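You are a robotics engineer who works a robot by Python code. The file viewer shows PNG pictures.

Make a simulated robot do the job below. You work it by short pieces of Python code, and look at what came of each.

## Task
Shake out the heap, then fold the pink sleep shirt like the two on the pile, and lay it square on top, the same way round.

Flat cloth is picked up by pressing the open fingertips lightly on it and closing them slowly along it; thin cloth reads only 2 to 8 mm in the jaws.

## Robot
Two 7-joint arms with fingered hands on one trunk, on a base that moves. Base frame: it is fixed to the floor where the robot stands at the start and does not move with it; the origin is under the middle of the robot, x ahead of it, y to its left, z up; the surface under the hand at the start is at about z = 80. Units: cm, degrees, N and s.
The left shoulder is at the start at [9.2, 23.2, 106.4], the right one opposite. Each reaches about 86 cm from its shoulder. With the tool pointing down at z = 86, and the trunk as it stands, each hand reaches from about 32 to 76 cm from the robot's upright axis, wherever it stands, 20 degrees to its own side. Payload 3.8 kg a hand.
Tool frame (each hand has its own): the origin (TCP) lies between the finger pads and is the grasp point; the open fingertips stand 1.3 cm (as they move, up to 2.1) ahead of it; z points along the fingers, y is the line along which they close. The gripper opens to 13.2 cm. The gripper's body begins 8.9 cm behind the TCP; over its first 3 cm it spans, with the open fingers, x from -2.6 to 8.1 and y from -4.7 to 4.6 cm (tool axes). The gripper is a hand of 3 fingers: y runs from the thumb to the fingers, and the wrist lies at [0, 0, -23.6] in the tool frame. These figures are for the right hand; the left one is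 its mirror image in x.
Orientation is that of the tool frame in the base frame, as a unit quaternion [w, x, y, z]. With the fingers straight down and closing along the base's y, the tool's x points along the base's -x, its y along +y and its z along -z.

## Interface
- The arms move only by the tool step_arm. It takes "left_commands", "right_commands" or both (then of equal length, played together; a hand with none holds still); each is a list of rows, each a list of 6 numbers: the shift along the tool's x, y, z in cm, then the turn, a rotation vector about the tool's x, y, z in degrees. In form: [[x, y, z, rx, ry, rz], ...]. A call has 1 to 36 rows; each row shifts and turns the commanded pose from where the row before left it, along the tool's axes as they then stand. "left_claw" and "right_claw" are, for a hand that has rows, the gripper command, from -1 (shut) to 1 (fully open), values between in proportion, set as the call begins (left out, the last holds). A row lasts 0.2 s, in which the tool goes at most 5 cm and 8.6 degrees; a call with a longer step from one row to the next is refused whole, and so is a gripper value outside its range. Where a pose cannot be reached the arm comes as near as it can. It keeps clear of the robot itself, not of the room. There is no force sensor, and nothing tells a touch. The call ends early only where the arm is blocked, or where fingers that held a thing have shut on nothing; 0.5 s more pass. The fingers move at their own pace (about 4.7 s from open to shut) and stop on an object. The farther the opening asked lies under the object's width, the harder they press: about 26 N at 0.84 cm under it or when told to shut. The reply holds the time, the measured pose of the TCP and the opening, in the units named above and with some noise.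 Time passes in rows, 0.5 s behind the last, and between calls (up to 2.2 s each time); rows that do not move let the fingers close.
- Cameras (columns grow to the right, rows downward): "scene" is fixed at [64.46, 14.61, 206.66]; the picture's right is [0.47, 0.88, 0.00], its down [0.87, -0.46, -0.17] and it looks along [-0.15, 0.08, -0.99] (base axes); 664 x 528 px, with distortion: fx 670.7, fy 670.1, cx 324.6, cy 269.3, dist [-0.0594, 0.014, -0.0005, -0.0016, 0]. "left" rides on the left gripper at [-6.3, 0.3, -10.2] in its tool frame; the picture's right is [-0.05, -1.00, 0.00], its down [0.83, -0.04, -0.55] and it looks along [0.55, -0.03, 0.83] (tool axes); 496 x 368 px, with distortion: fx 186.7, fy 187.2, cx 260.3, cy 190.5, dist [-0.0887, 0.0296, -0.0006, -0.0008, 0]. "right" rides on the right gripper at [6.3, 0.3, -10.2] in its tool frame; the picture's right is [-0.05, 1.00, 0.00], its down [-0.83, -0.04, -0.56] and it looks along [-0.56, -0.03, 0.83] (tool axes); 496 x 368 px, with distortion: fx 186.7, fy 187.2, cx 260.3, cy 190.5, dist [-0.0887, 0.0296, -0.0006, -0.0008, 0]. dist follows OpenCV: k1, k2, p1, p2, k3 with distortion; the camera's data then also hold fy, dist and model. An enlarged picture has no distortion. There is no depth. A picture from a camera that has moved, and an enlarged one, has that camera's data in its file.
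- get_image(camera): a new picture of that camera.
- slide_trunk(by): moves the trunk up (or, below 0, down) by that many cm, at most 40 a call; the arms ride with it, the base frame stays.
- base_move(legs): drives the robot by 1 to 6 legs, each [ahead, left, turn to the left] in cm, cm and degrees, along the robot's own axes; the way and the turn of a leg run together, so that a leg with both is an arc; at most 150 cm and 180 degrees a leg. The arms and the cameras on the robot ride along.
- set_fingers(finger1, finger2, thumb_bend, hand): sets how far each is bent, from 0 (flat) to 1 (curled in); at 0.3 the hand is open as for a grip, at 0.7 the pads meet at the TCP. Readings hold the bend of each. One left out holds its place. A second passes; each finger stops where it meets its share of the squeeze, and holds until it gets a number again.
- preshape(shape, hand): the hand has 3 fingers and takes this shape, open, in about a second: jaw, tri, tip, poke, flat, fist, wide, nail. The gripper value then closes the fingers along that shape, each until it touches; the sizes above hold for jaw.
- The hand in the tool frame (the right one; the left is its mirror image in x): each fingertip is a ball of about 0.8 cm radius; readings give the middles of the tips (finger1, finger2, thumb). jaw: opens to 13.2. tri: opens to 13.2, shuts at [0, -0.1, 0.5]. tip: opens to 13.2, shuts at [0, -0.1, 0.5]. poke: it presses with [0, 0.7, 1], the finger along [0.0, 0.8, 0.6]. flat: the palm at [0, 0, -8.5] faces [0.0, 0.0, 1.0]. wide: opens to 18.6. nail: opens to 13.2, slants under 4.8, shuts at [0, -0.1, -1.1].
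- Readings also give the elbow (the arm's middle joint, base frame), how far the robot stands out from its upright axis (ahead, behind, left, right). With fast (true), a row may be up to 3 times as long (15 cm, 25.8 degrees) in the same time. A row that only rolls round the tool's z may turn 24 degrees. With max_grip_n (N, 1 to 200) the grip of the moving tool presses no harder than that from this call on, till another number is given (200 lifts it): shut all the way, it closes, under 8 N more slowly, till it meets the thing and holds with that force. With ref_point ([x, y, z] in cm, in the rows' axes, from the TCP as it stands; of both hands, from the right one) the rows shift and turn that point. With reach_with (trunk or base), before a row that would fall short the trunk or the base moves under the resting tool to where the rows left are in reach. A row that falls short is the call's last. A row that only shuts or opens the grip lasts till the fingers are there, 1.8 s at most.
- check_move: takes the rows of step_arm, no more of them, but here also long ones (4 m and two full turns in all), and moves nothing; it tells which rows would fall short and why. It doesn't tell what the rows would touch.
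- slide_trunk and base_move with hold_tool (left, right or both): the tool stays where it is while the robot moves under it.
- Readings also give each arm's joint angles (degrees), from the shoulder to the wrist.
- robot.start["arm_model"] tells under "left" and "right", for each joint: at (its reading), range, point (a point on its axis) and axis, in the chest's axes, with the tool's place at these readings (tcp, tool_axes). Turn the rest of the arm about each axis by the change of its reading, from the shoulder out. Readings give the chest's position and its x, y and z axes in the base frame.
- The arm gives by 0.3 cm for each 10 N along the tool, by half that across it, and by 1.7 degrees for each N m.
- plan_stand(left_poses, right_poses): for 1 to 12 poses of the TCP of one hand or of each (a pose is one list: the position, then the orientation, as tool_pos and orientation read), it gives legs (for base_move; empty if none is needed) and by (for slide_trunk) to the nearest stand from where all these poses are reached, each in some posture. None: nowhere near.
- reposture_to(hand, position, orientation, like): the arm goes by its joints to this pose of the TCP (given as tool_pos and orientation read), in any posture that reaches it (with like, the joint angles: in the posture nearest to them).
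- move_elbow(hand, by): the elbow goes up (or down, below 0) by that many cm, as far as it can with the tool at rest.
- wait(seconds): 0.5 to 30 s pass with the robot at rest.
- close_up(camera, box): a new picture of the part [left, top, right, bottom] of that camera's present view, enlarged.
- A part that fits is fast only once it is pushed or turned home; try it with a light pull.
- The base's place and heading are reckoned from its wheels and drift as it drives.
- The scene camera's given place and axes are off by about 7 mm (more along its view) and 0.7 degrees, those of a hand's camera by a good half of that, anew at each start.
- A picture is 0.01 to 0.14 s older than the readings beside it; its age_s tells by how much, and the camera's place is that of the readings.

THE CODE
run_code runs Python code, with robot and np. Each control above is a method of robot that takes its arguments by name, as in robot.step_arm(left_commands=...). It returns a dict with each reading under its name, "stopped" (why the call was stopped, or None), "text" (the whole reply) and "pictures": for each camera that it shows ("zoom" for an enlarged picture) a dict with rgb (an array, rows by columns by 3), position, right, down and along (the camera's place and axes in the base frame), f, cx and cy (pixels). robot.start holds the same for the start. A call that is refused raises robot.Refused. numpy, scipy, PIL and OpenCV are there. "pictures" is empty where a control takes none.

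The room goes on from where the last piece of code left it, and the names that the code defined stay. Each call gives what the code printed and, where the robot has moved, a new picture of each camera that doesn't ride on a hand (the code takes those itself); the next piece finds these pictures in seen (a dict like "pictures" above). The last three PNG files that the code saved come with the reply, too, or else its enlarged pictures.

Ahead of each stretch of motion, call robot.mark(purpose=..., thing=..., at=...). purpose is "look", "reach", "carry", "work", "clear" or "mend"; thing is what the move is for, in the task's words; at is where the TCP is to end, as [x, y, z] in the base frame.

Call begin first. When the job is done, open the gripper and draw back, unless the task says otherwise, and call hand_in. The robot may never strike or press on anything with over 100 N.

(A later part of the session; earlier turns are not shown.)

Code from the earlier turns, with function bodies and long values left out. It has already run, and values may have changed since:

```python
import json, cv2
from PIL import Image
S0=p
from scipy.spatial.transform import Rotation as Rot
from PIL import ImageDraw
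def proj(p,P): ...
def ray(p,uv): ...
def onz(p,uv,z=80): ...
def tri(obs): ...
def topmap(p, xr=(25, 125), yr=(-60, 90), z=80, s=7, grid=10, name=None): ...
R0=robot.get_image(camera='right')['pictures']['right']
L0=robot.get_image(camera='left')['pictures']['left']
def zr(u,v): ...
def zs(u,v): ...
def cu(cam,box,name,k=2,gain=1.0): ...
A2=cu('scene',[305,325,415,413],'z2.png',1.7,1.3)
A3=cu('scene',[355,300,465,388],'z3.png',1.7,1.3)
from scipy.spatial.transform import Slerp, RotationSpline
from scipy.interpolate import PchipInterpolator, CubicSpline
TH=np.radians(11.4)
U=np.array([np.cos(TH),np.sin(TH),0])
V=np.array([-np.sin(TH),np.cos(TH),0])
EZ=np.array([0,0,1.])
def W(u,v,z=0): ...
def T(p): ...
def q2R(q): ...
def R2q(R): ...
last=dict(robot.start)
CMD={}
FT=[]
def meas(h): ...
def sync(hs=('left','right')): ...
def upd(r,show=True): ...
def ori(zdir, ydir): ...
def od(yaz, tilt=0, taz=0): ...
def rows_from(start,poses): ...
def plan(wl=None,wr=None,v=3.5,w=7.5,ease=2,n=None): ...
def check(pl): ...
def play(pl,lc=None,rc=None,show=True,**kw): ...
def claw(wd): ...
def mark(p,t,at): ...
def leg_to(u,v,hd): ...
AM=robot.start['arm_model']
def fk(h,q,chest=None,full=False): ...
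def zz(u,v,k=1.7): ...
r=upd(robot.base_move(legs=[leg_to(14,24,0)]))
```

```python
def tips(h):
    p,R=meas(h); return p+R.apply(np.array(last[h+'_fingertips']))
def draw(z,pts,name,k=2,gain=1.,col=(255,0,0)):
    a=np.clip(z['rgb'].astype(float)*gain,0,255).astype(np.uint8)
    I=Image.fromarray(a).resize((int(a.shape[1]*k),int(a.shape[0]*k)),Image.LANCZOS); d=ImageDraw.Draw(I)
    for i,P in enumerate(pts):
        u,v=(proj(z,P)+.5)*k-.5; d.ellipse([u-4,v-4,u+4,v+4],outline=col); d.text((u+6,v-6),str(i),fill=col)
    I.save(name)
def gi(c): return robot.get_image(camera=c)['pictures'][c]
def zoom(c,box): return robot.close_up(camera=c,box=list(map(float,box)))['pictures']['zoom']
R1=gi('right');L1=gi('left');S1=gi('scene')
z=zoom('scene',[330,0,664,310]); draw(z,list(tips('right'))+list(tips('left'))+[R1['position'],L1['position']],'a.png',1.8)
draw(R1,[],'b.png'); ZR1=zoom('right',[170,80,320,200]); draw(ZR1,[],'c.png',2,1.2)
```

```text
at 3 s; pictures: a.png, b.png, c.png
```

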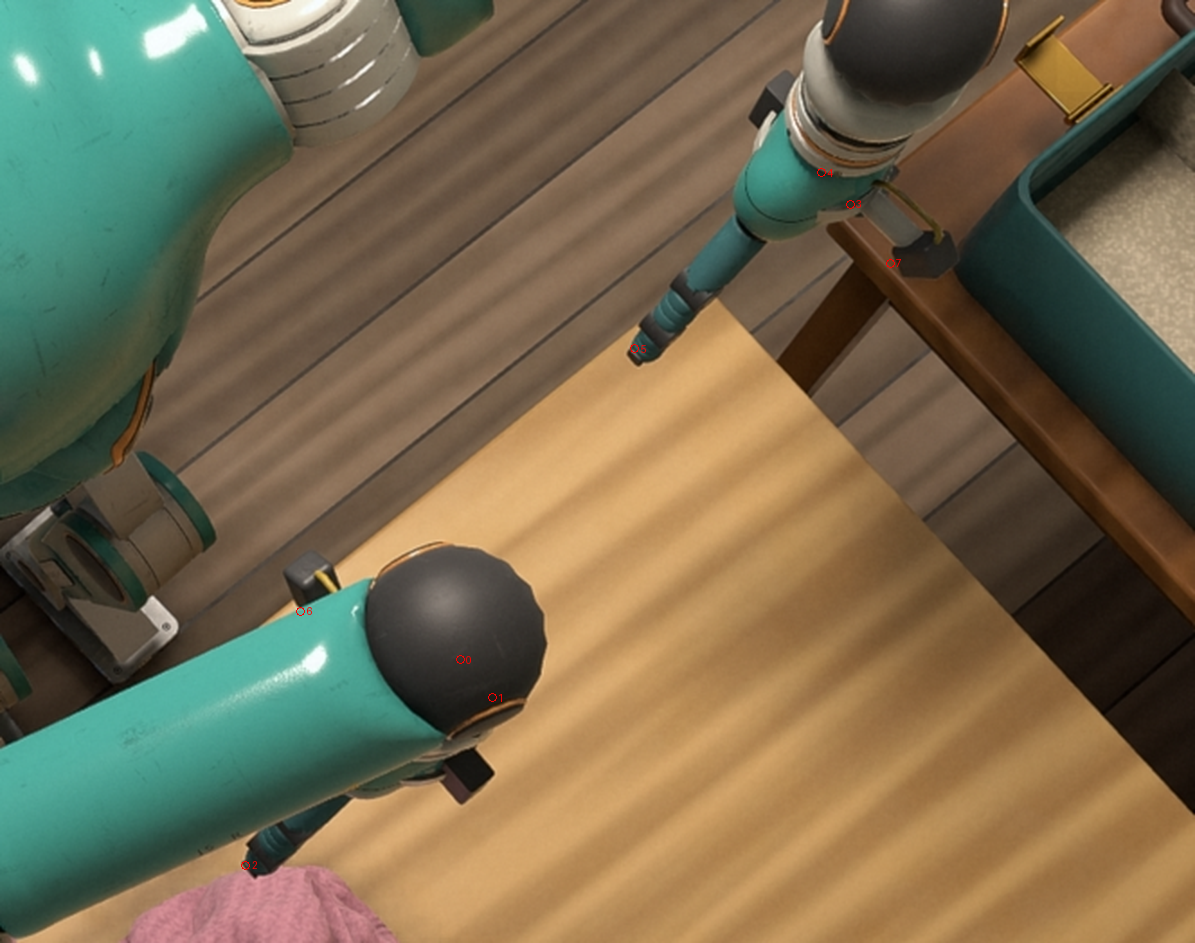

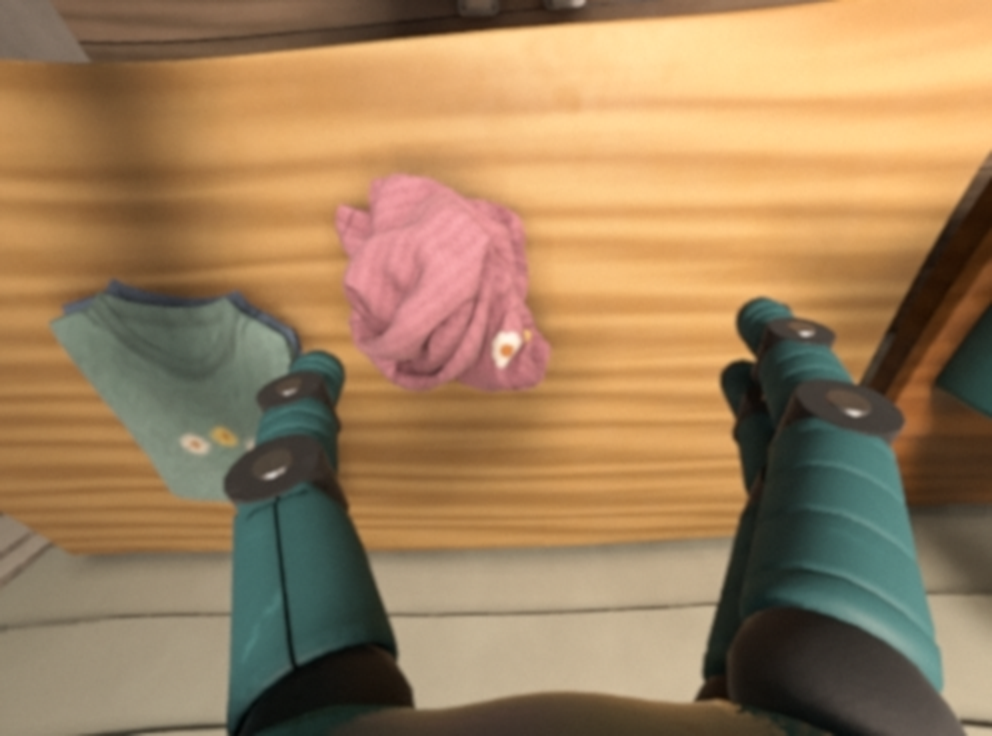

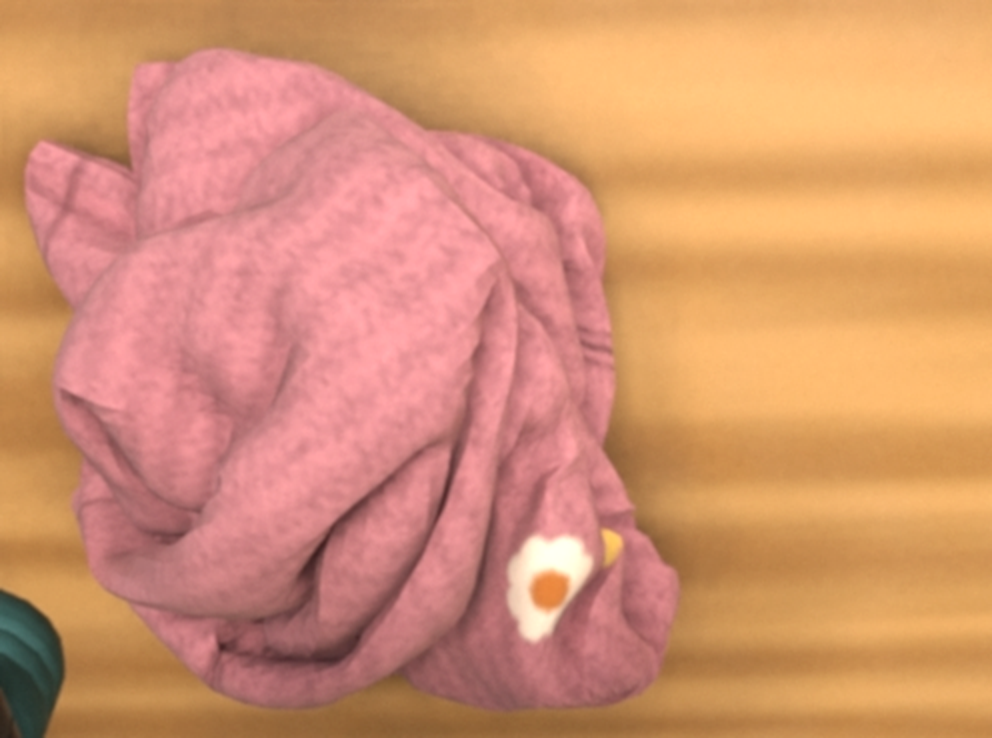

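```python
pl=plan([(W(76,23,97),od(90,12,-30))],[(W(56,-2,116),od(90,25,45))])
check(pl)
mark('reach','pink sleep shirt',W(76,23,97))
play(pl,lc=claw(7),rc=claw(7))
L2=gi('left'); draw(L2,[W(77.8,17.1,81.5),W(77.4,23.1,81.5)],'a.png',2,1.2)
```

```text
every row is in reach
left fingertips at the last pose, as now bent (base frame): [[69.8, 44.9, 96.0], [67.5, 44.4, 95.6], [71.4, 30.1, 97.4]]
right fingertips at the last pose, as now bent (base frame): [[52.5, 15.8, 117.4], [54.8, 16.2, 118.1], [57.1, 2.2, 113.4]]
t 6.8 stopped None base [8.93, 26.22, 11.2] chest [13.51, 26.93, 104.94]
  left uvz [75.95 22.94 97.05] err [-0.05 -0.06  0.05] aerr 0.2 w 6.97 q [134.7, 39.0, -82.7, 67.6, -77.7, 85.0, -31.5] elb [ 53.86  49.13 116.41]
  right uvz [ 55.94  -2.12 115.97] err [-0.06 -0.12 -0.03] aerr 0.2 w 6.95 q [152.6, 98.3, -73.8, 107.7, 125.0, -98.3, -37.1] elb [ 33.05 -27.36 119.49]
at 7 s; pictures: scene, a.png
```

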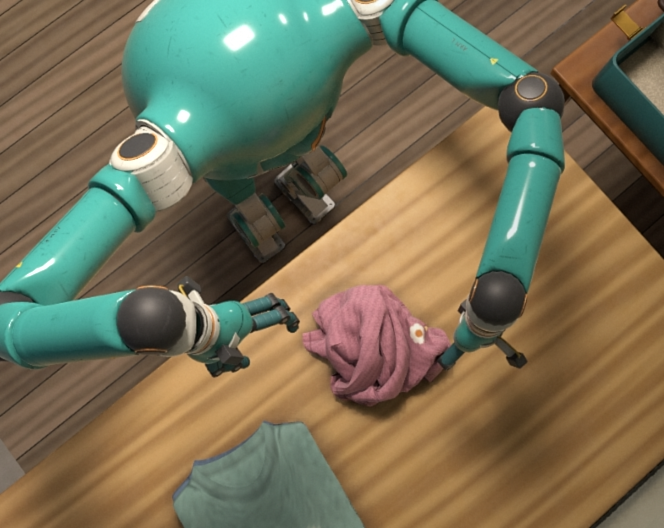

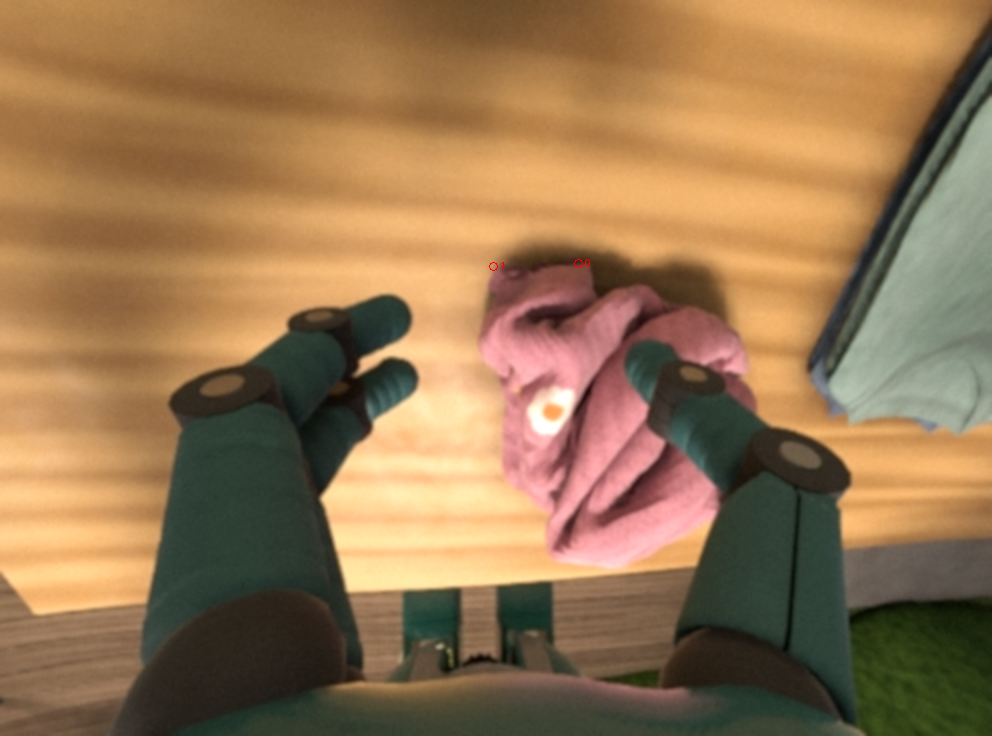

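```python
ZL=zoom('left',[232,115,322,182]); draw(ZL,[],'a.png',2.2,1.7)
ZP=zoom('left',[385,20,496,225]); draw(ZP,[],'b.png',2.2,1.3)
ZR=zoom('right',[150,60,400,250]); draw(ZR,[],'c.png',2,1.1)
print(last['left_fingertips'],last['right_fingertips'])
```

```text
[[-1.17, 4.31, 0.51], [1.2, 4.37, 0.53], [0.08, -4.42, 0.45]] [[1.18, 4.29, 0.48], [-1.2, 4.31, 0.5], [-0.02, -4.45, 0.44]]
at 7 s; pictures: a.png, b.png, c.png
```

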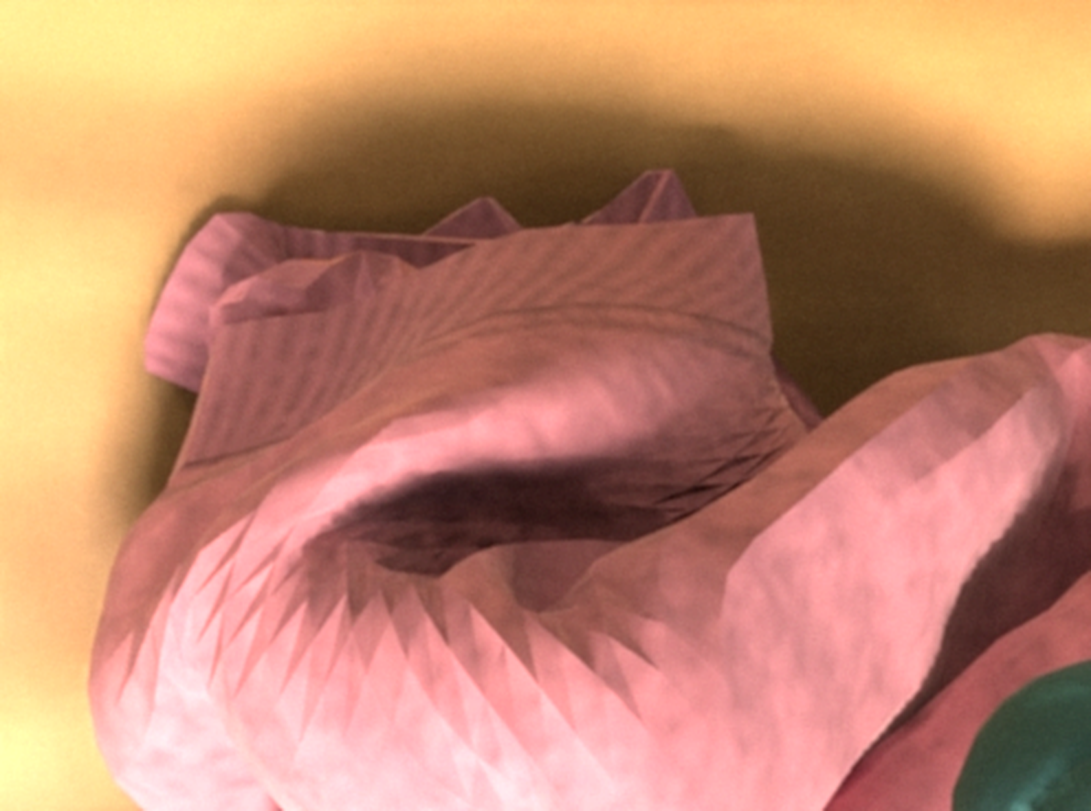

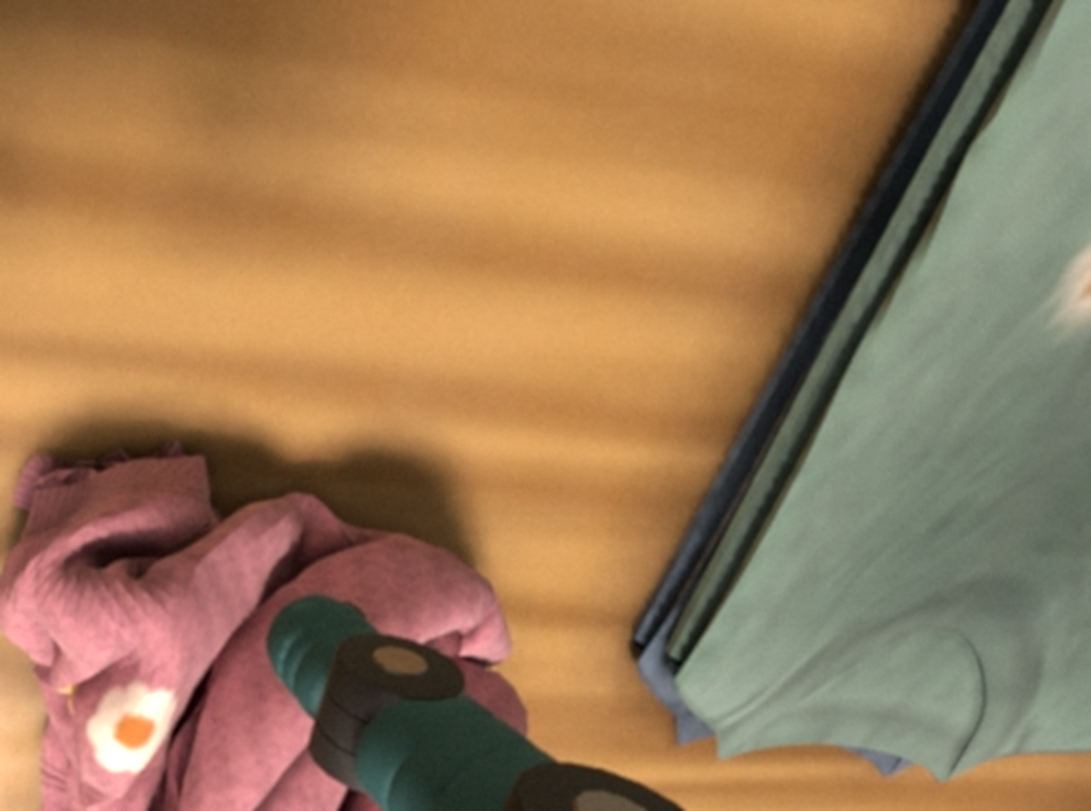

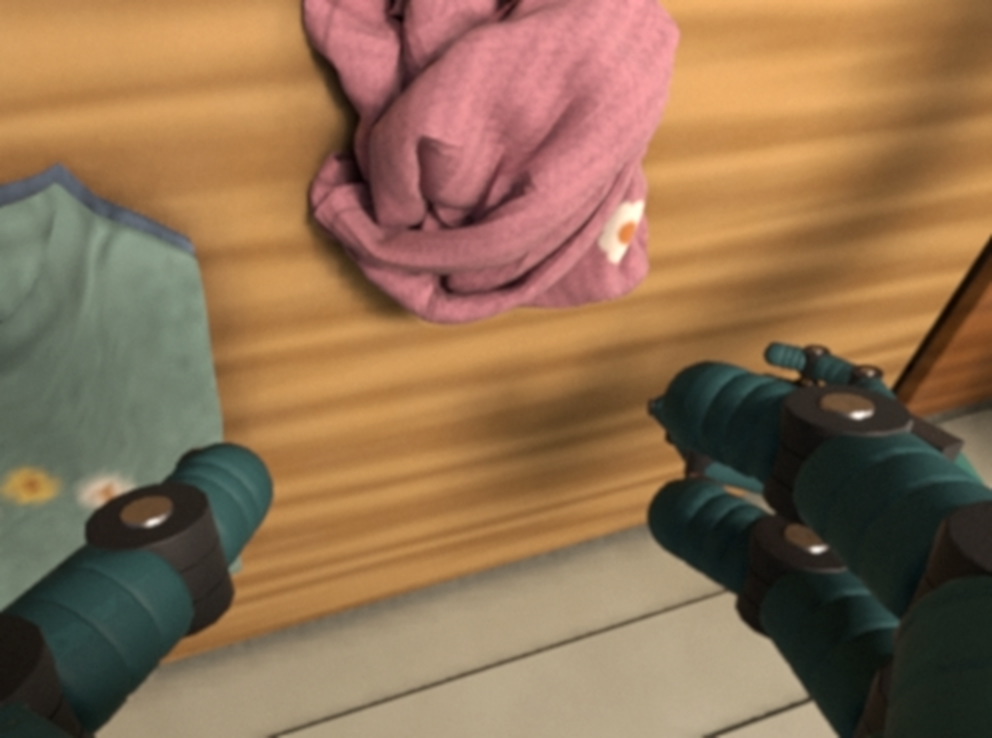

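```python
for n,a,b in [('tip',(752,214),(765,827)),('lowtip',(660,170),(795,820)),('lowtip2',(487,198),(880,725)),('left',(150,365),(985,520)),('seamend',(773,358),(715,770)),('pocket',(305,548),(920,510)),('ridge',(1045,340),(500,860))]:
    X,e=tri([(ZL,zz(*a,2.2)),(A3,zz(*b))]); print(n,T(X),np.round(e,2))
X,e=tri([(L2,zz(551,411,2)),(A3,zz(648,335)),(ZR1,zz(549,590,2)),(ZR,zz(626,233,2))]);print('flower',T(X),e)
X,e=tri([(ZR1,zz(212,652,2)),(A2,zz(745,772)),(ZR,zz(420,315,2))]);print('armseam',T(X),e)
```

```text
tip [77.8  16.85 83.16] [0.1 0.1]
lowtip [78.15 17.55 81.7 ] [0.06 0.06]
lowtip2 [77.81 19.74 82.47] [0.12 0.12]
left [76.09 23.54 83.33] [0.06 0.06]
seamend [76.37 16.7  84.03] [0.1 0.1]
pocket [74.95 22.13 86.88] [0.06 0.06]
ridge [75.79 12.71 81.58] [0.61 0.61]
flower [69.67 19.93 88.41] [0.1248492725028052, 0.35867501654998996, 0.1183219641161131, 0.1372262094797289]
armseam [73.96  6.8  85.87] [0.7437979068463543, 0.4381934974976164, 0.5336409892465827]
at 7 s; pictures: none, as the robot has not moved
```

```python
def hold(hs,n): return {h:[CMD[h]]*n for h in hs}
G=W(76.8,19.5,82.6); Rg=od(90,10,0)
mark('reach','pink sleep shirt',G)
play(plan([(W(77,19.8,89),Rg),(G,Rg)],v=3))
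L3=gi('left'); draw(L3,[],'a.png',2,1.3)
play(hold(['left'],2),lc=-1)
L3=gi('left'); draw(L3,[],'b.png',2,1.3); print(last['left_fingertips'])
```

```text
t 8.8 stopped None base [8.93, 26.22, 11.2] chest [13.52, 26.94, 104.85]
  left uvz [76.74 19.47 82.63] err [-0.06 -0.03  0.03] aerr 0.4 w 6.97 q [126.4, 26.6, -91.0, 60.9, -84.5, 76.5, -28.7] elb [ 55.3  43.5 109.7]
  right uvz [ 55.94  -2.14 115.99] err [-0.06 -0.14 -0.01] aerr 0.2 w 6.95 q [152.7, 98.2, -73.7, 107.5, 125.0, -98.5, -37.1] elb [ 33.16 -27.3  119.5 ]
t 12.2 stopped None base [8.93, 26.22, 11.2] chest [13.53, 26.93, 104.85]
  left uvz [76.75 19.45 82.67] err [-0.05 -0.05  0.07] aerr 0.4 w 0.0 q [126.4, 26.6, -90.9, 60.8, -84.4, 76.5, -28.7] elb [ 55.3  43.5 109.7]
  right uvz [ 55.95  -2.15 115.97] err [-0.05 -0.15 -0.03] aerr 0.2 w 6.95 q [152.7, 98.2, -73.7, 107.5, 125.0, -98.5, -37.1] elb [ 33.16 -27.3  119.5 ]
[[-1.26, 0.46, 0.63], [1.24, 0.6, 0.53], [0.05, -0.72, 0.55]]
at 12 s; pictures: scene, a.png, b.png
```

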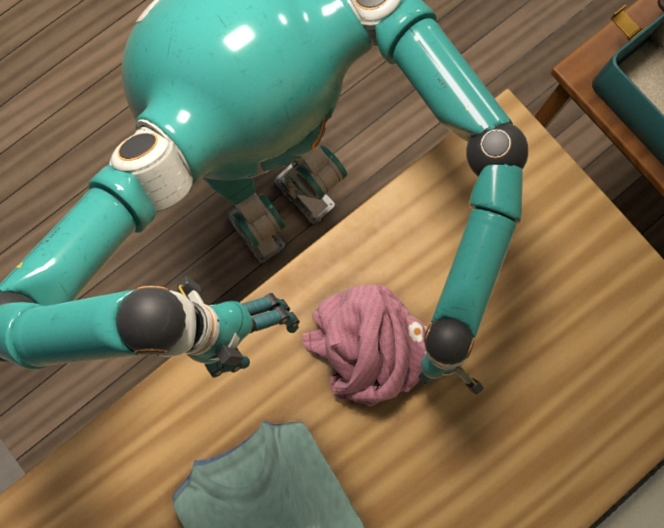

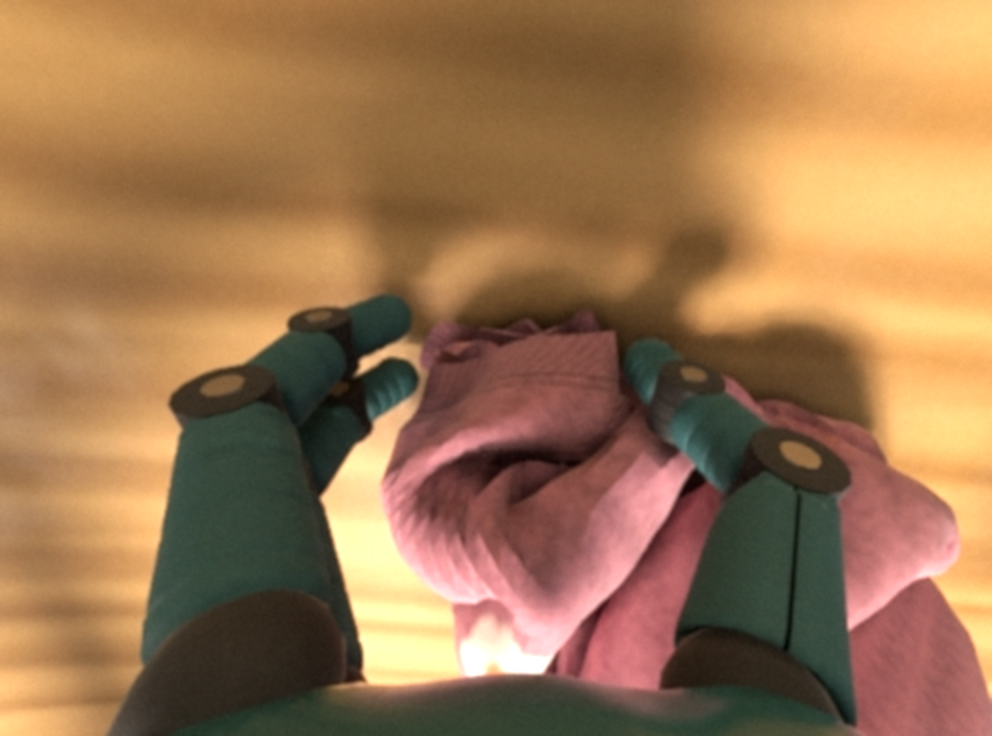

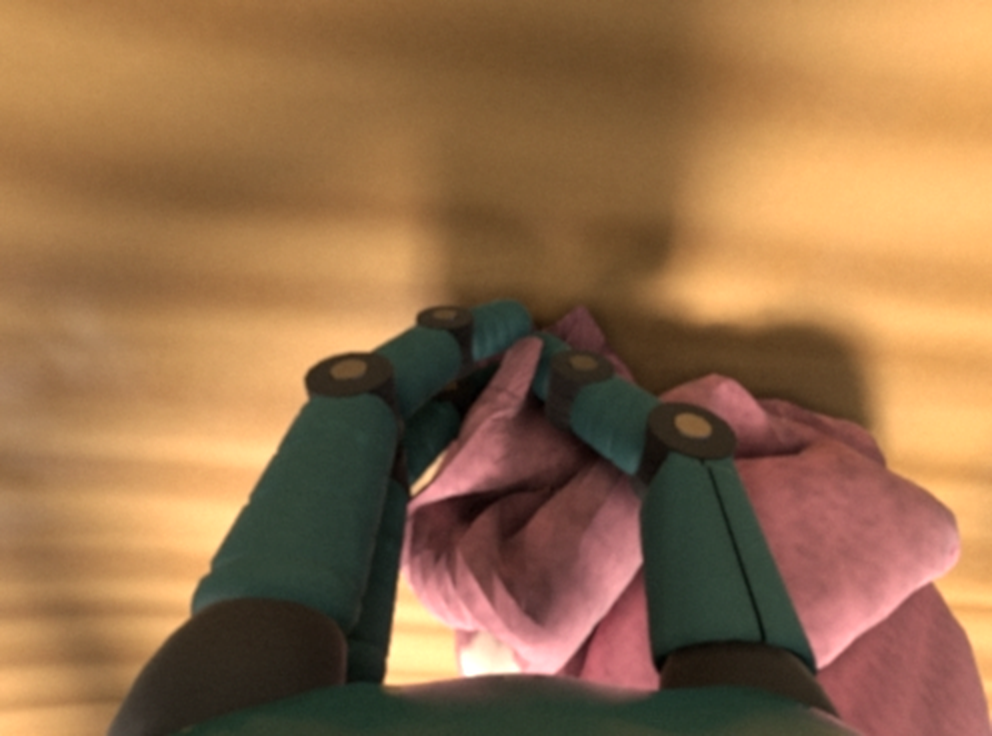

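```python
wl=[(W(75,21,95),od(90,18,0)),(W(69,26,122),od(80,48,-10)),(W(64,28,150),od(65,85,-25))]
pl=plan(wl,v=4)
check(pl)
mark('work','pink sleep shirt',wl[-1][0])
play(pl)
draw(gi('left'),[],'a.png',2,1.1);draw(gi('right'),[],'b.png',2,1.1)
```

```text
every row is in reach
left fingertips at the last pose, as now bent (base frame): [[57.9, 40.2, 151.1], [57.7, 40.4, 148.7], [57.4, 39.1, 149.9]]
t 17.1 stopped None base [8.93, 26.22, 11.2] chest [13.51, 26.94, 104.97]
  left uvz [ 63.89  27.86 150.03] err [-0.11 -0.14  0.03] aerr 0.1 w 0.0 q [158.3, 55.8, -45.4, 84.0, -113.0, 83.4, -47.5] elb [ 44.21  56.87 129.08]
  right uvz [ 55.96  -2.15 115.96] err [-0.04 -0.15 -0.04] aerr 0.2 w 6.95 q [152.5, 98.3, -73.8, 107.7, 125.0, -98.2, -37.2] elb [ 33.04 -27.36 119.6 ]
at 19 s; pictures: scene, a.png, b.png
```

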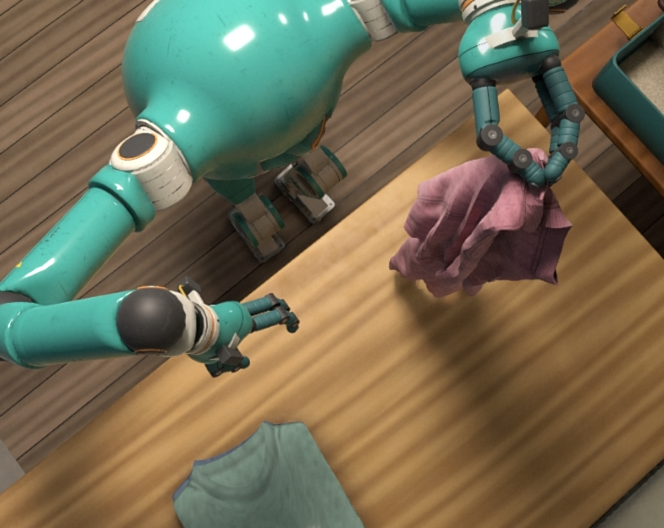

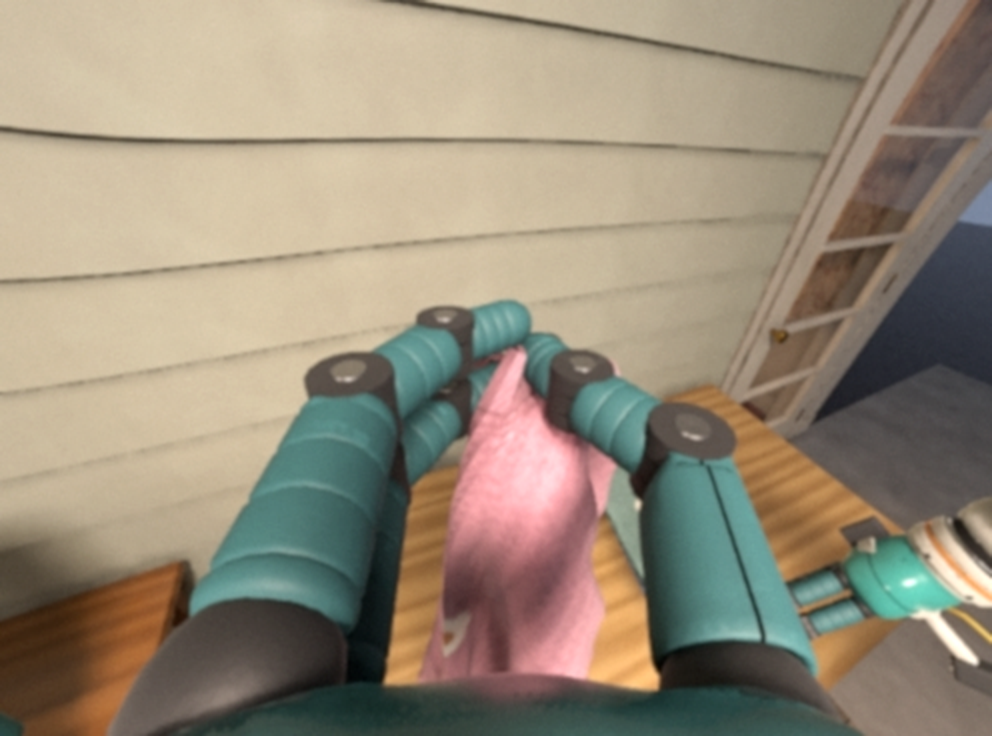

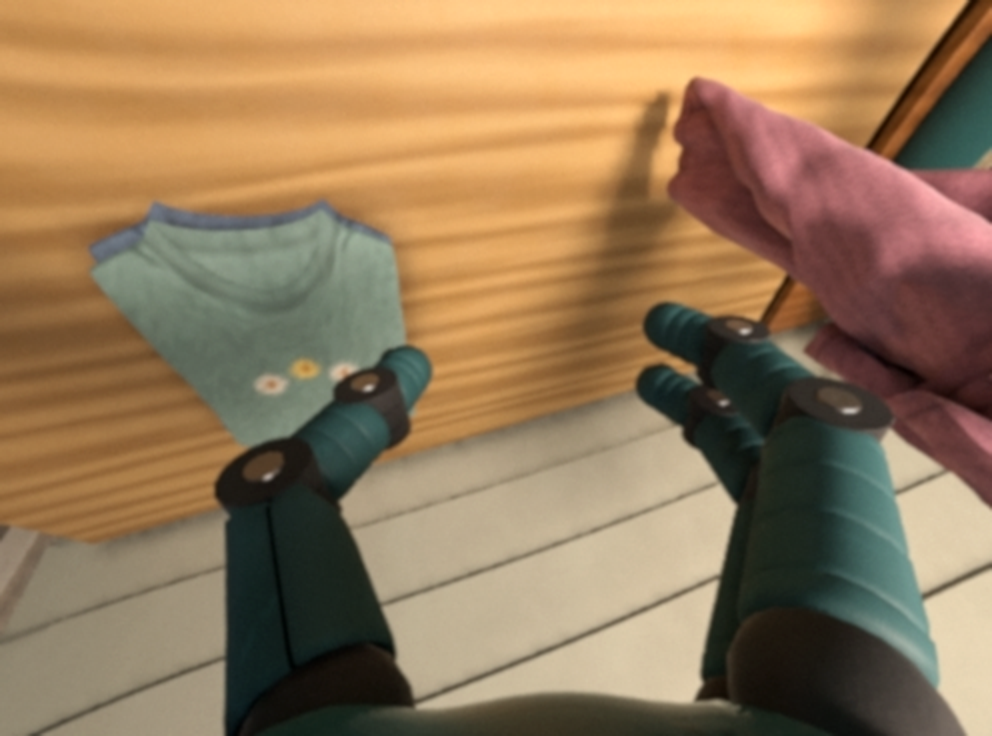

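```python
Z1=zoom('scene',[380,135,590,310]); draw(Z1,[],'a.png',1.8,1.4)
Z2=zoom('right',[320,20,496,260]); draw(Z2,[],'b.png',2,1.3)
R2=gi('right');S2=gi('scene')
print('lowest',T(tri([(R2,zz(697,78,2)),(S2,(390,265))])[0]),tri([(R2,zz(697,78,2)),(S2,(390,265))])[1])
```

```text
lowest [55.89 24.98 86.93] [1.0220694736712574, 1.0220694736712788]
at 22 s; pictures: a.png, b.png
```

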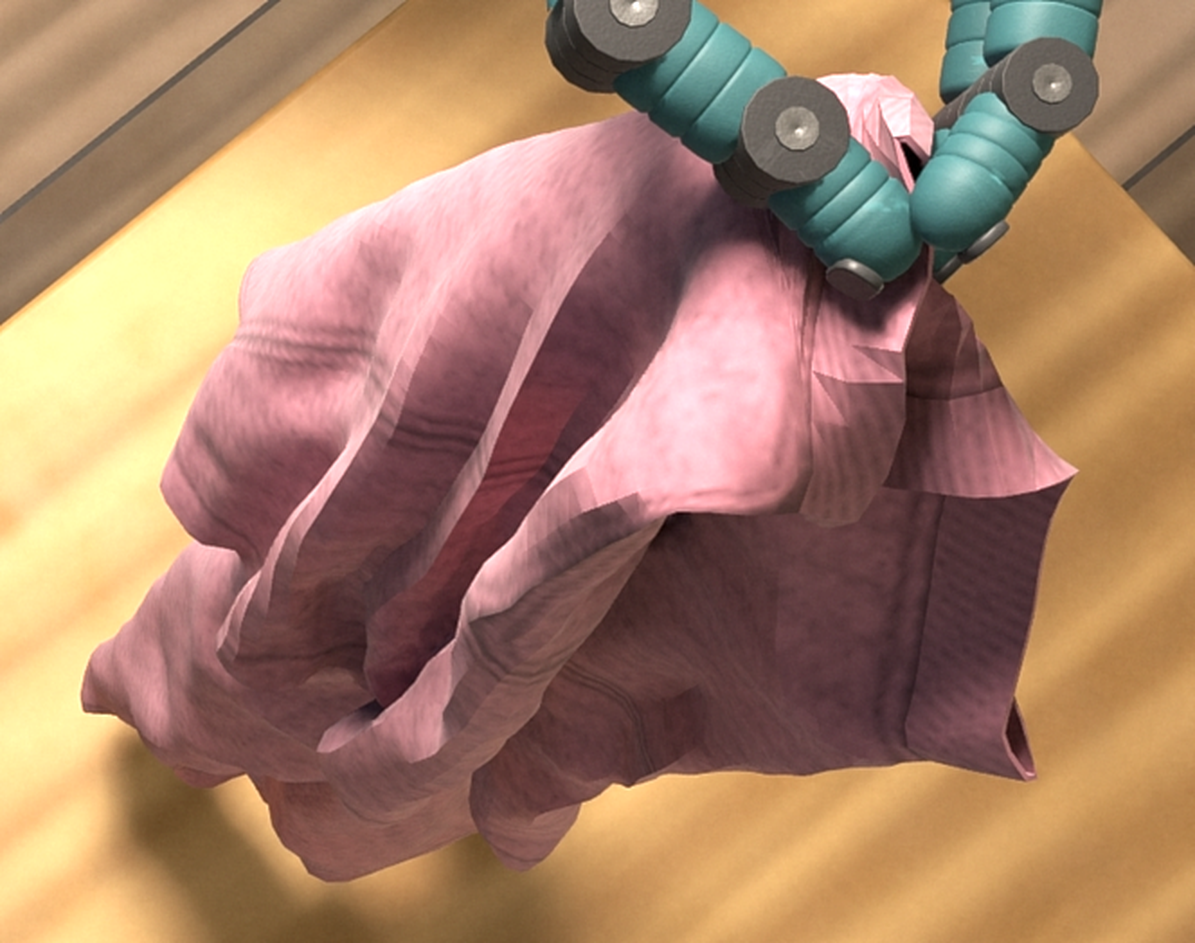

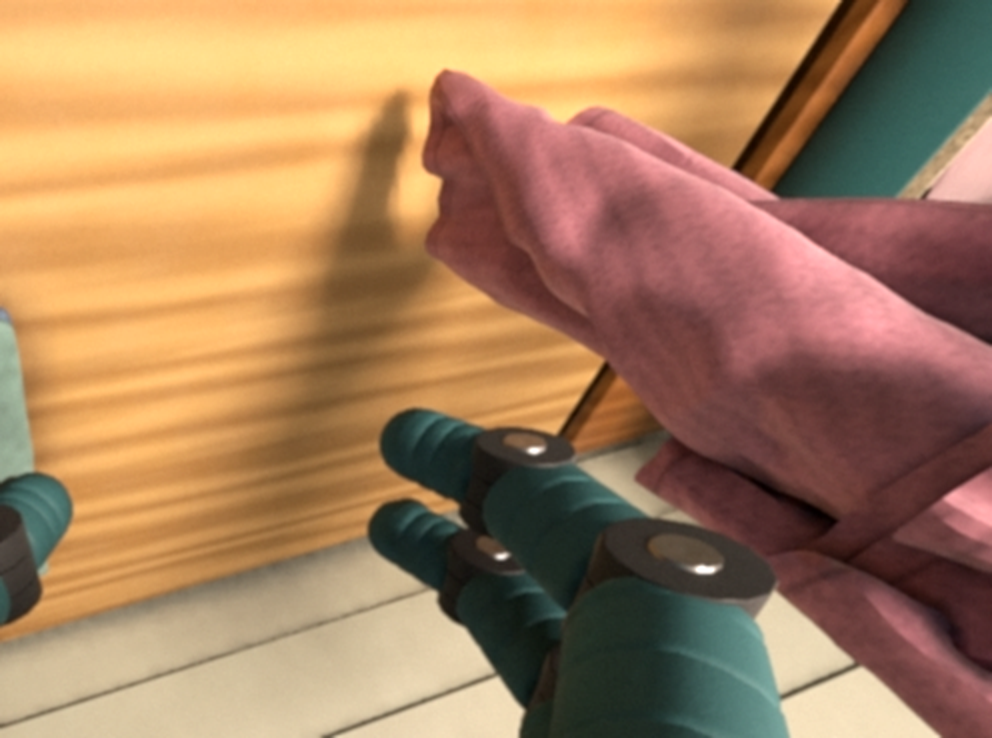

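```python
Rr=od(150,80,60)
wr=[(W(62,7,129),Rr)]
pl=plan(None,wr,v=4)
check(pl)
mark('reach','pink sleep shirt',wr[-1][0])
play(pl,rc=claw(11))
R3=gi('right');draw(R3,[],'a.png',2.4,1.1)
Z1=zoom('scene',[380,135,590,310]); draw(Z1,[],'b.png',1.8,1.4)
```

```text
every row is in reach
right fingertips at the last pose, as now bent (base frame): [[55.4, 20.6, 127.7], [55.5, 21.0, 130.1], [63.7, 17.9, 128.9]]
t 24.8 stopped None base [8.93, 26.22, 11.2] chest [13.52, 26.94, 104.97]
  left uvz [ 63.88  27.84 149.95] err [-0.12 -0.16 -0.05] aerr 0.1 w 0.0 q [158.3, 55.8, -45.4, 84.1, -113.0, 83.5, -47.3] elb [ 44.21  56.87 129.08]
  right uvz [ 62.03   6.76 128.99] err [ 0.03 -0.24 -0.01] aerr 0.1 w 10.9 q [137.9, 104.9, -66.8, 109.3, 145.2, -42.7, -110.1] elb [ 30.84 -29.19 116.9 ]
at 25 s; pictures: scene, a.png, b.png
```

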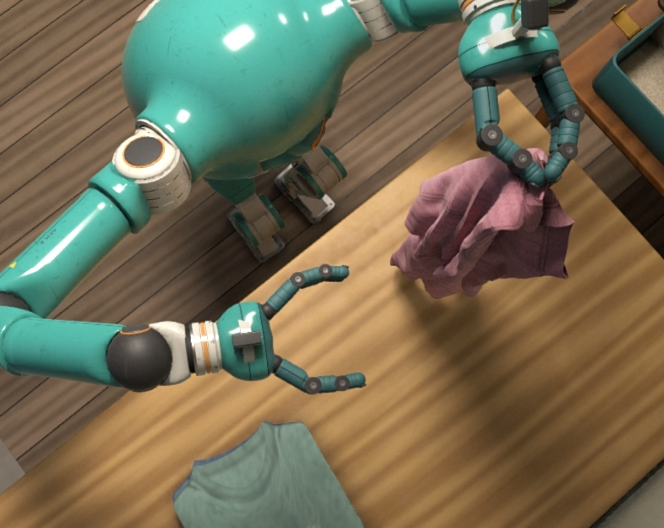

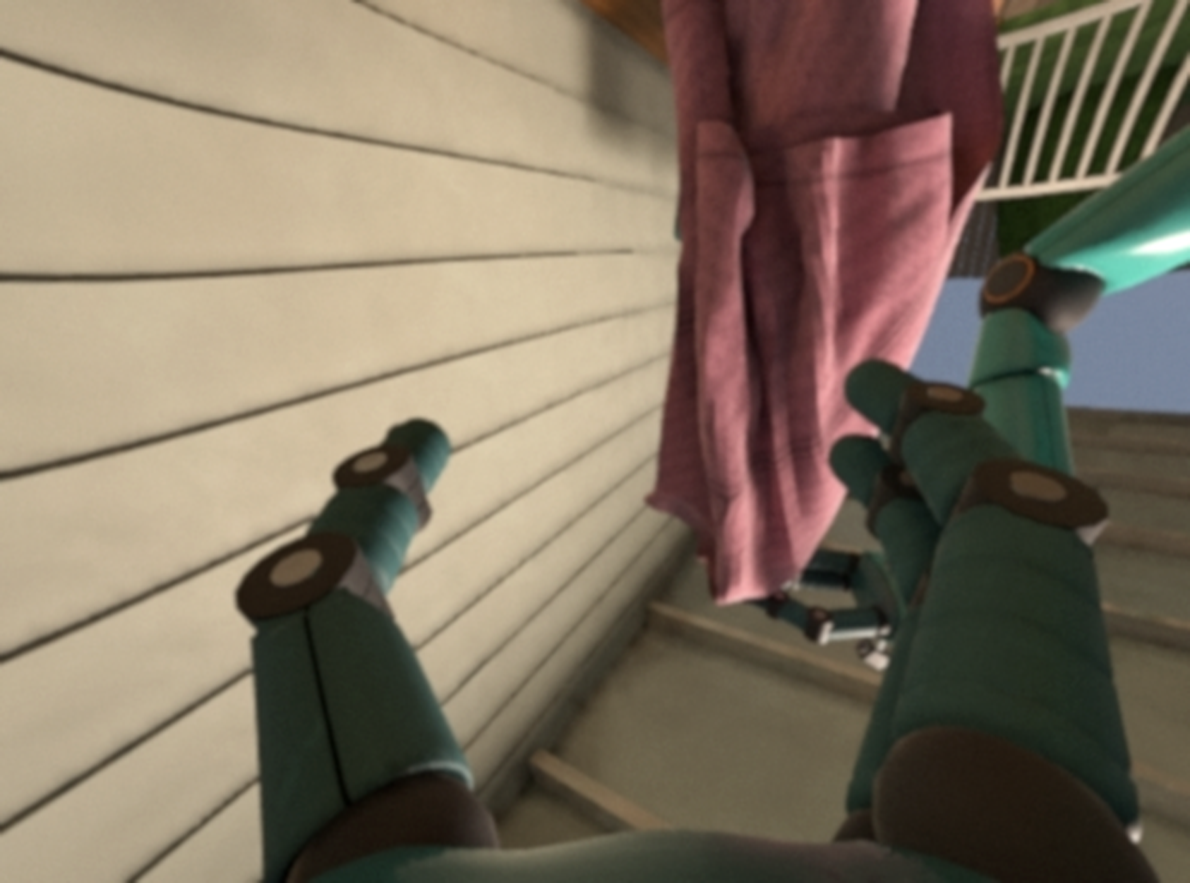

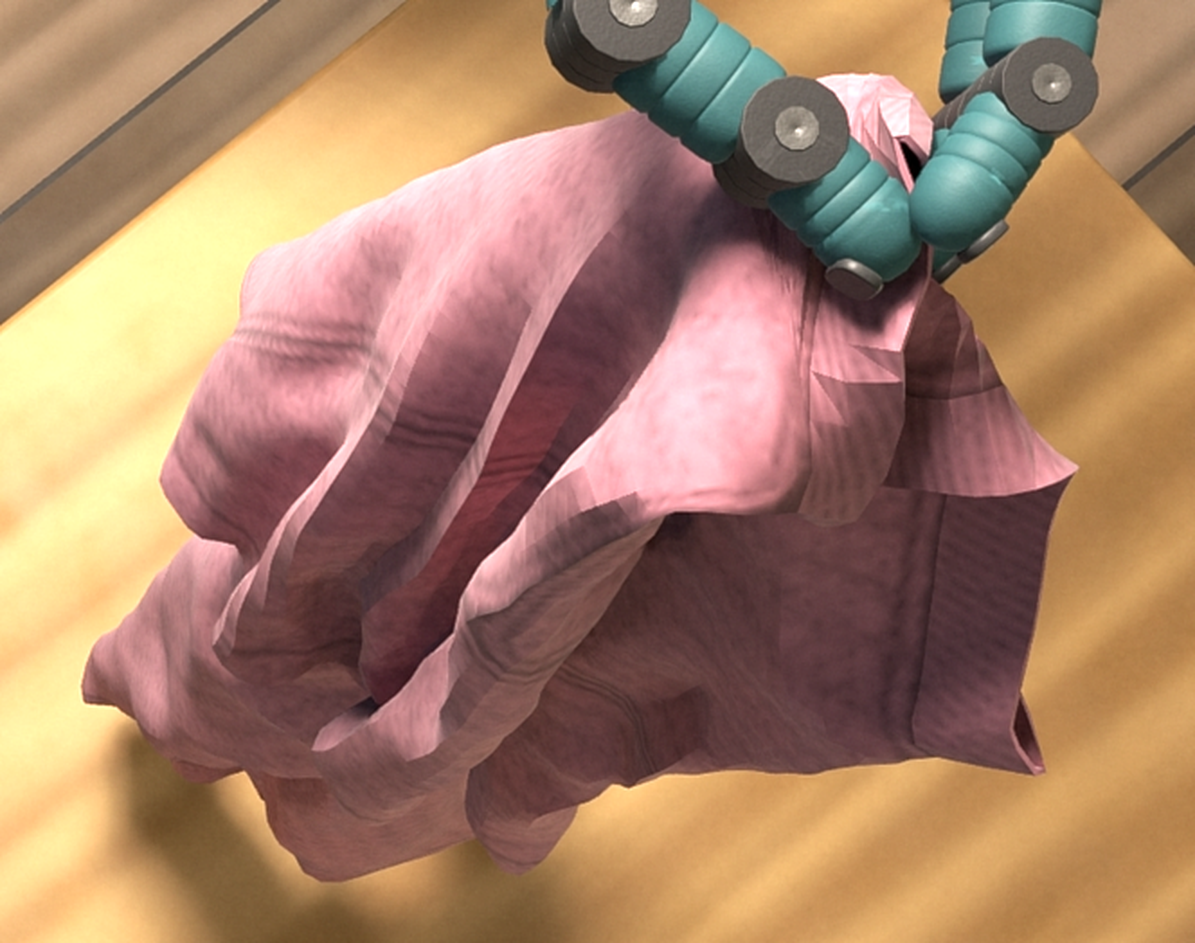

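```python
def upright(z,name,k=2.2,gain=1.6):
    a=np.clip(z['rgb'].astype(float)*gain,0,255).astype(np.uint8)[::-1,::-1]
    Image.fromarray(a).resize((int(a.shape[1]*k),int(a.shape[0]*k)),Image.LANCZOS).save(name)
Z2=zoom('right',[250,150,400,262]); draw(Z2,[],'a.png',2.2,1.8)
Z3=zoom('right',[260,40,420,160]); draw(Z3,[],'b.png',2.2,1.8)
Z4=zoom('scene',[430,205,545,300]); draw(Z4,[],'c.png',1.8,1.9)
```

```text
at 25 s; pictures: a.png, b.png, c.png
```

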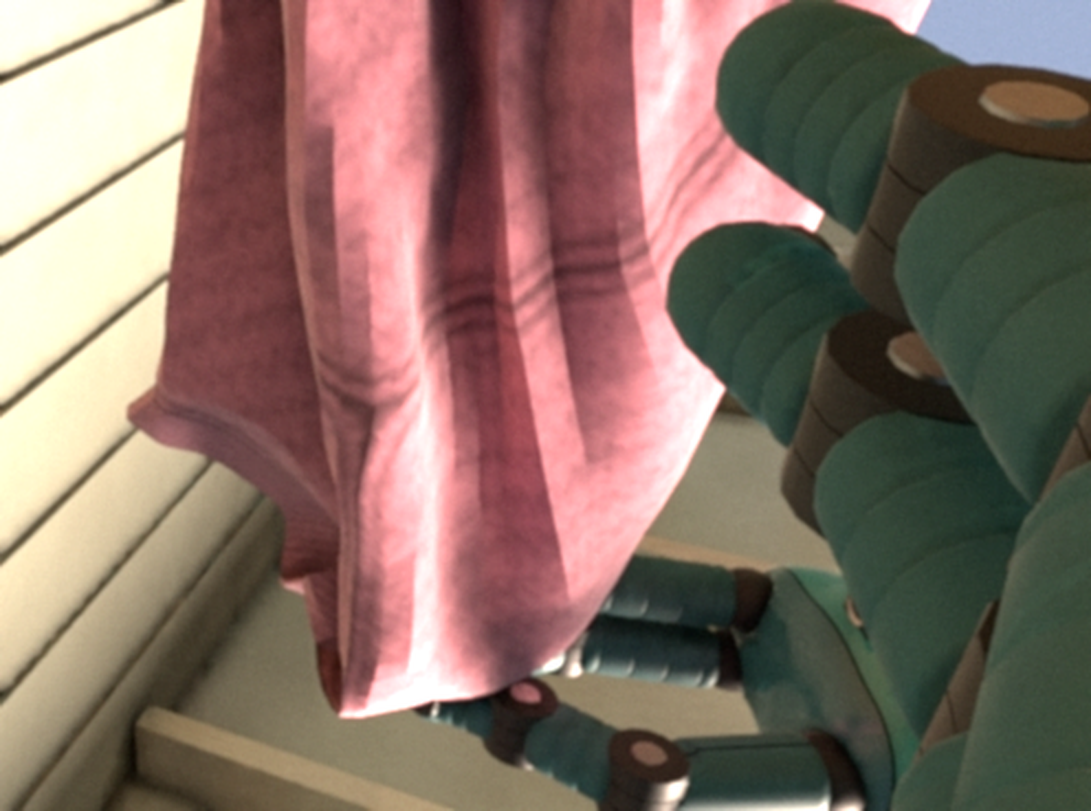

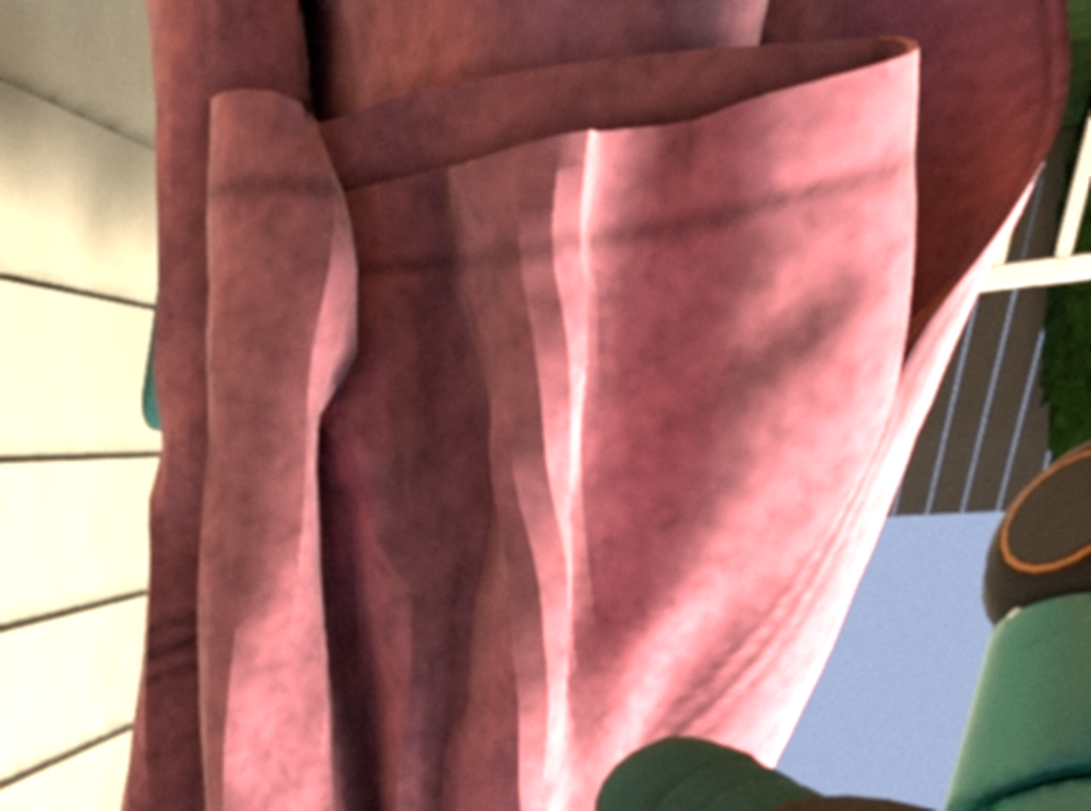

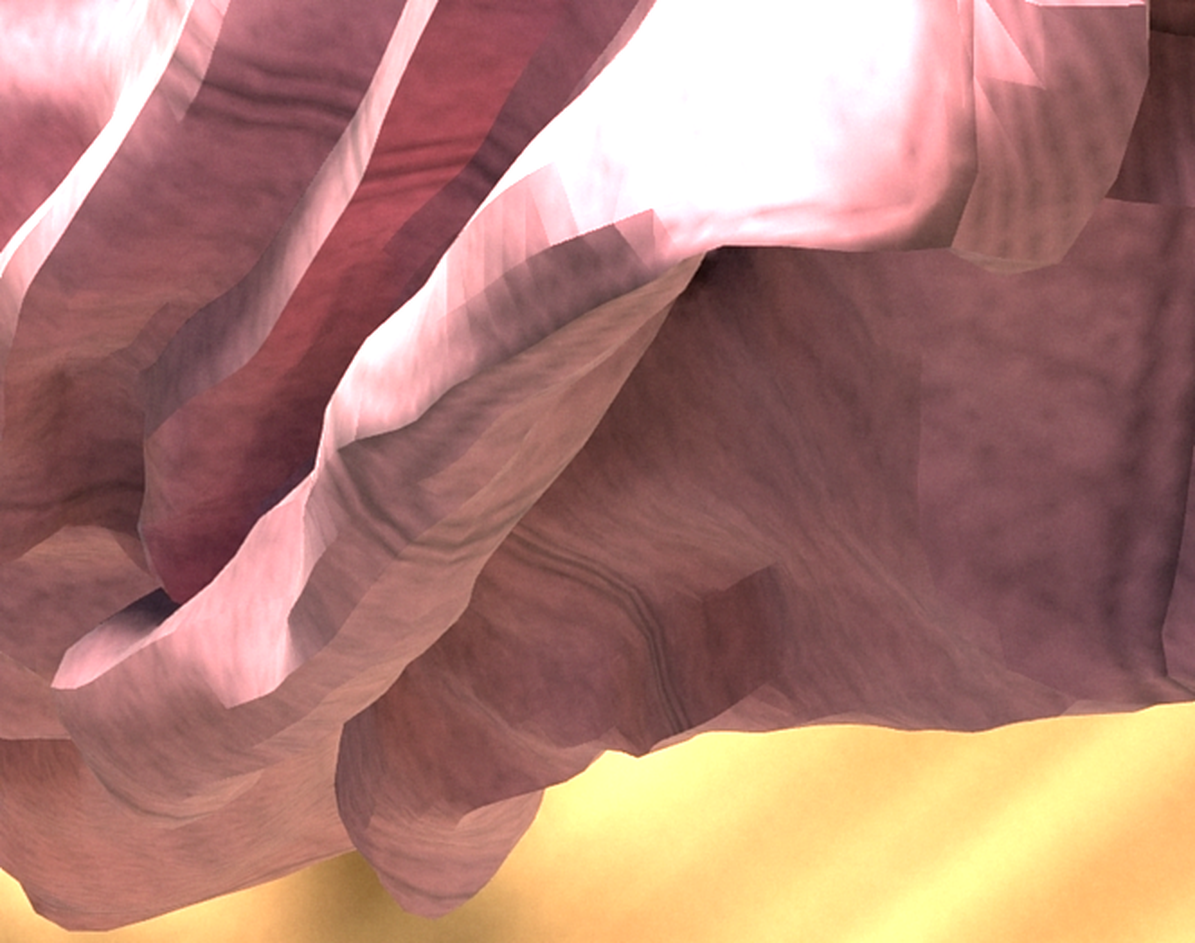

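```python
PT={}
for n,o in [('shA',[(Z2,zz(378,405,2.2)),(Z4,zz(340,448,1.8))]),('shB',[(Z3,zz(148,665,2.2)),(Z4,zz(688,730,1.8))]),('tipB',[(Z2,zz(128,412,2.2)),(Z1,zz(1040,772,1.8))]),('tip2',[(Z2,zz(280,580,2.2)),(Z1,zz(1077,470,1.8))]),('topA',[(Z2,zz(342,715,2.2)),(Z4,zz(690,250,1.8))]),('cuffmid',[(Z3,zz(593,130,2.2)),(Z1,zz(215,645,1.8))]),('cuffin',[(Z3,zz(918,48,2.2)),(Z1,zz(162,482,1.8))]),('cuffout',[(Z3,zz(310,105,2.2)),(Z1,zz(315,748,1.8))]),('armA2',[(Z2,zz(640,255,2.2)),(Z1,zz(378,360,1.8))])]:
    X,e=tri(o); PT[n]=X; print(n,T(X),np.round(e,2))
```

```text
shA [ 63.96  21.56 138.53] [0.4 0.4]
shB [ 69.12  25.3  128.87] [0.21 0.21]
tipB [ 72.82  26.33 143.29] [0.29 0.29]
tip2 [ 68.73  28.03 149.06] [0.39 0.39]
topA [ 64.8   22.41 148.23] [0.44 0.44]
cuffmid [ 59.89  21.74 119.75] [0.46 0.46]
cuffin [ 55.73  23.51 119.1 ] [0.54 0.54]
cuffout [ 64.03  22.08 118.64] [0.18 0.18]
armA2 [ 59.    24.56 135.38] [0.04 0.04]
at 25 s; pictures: none, as the robot has not moved
```

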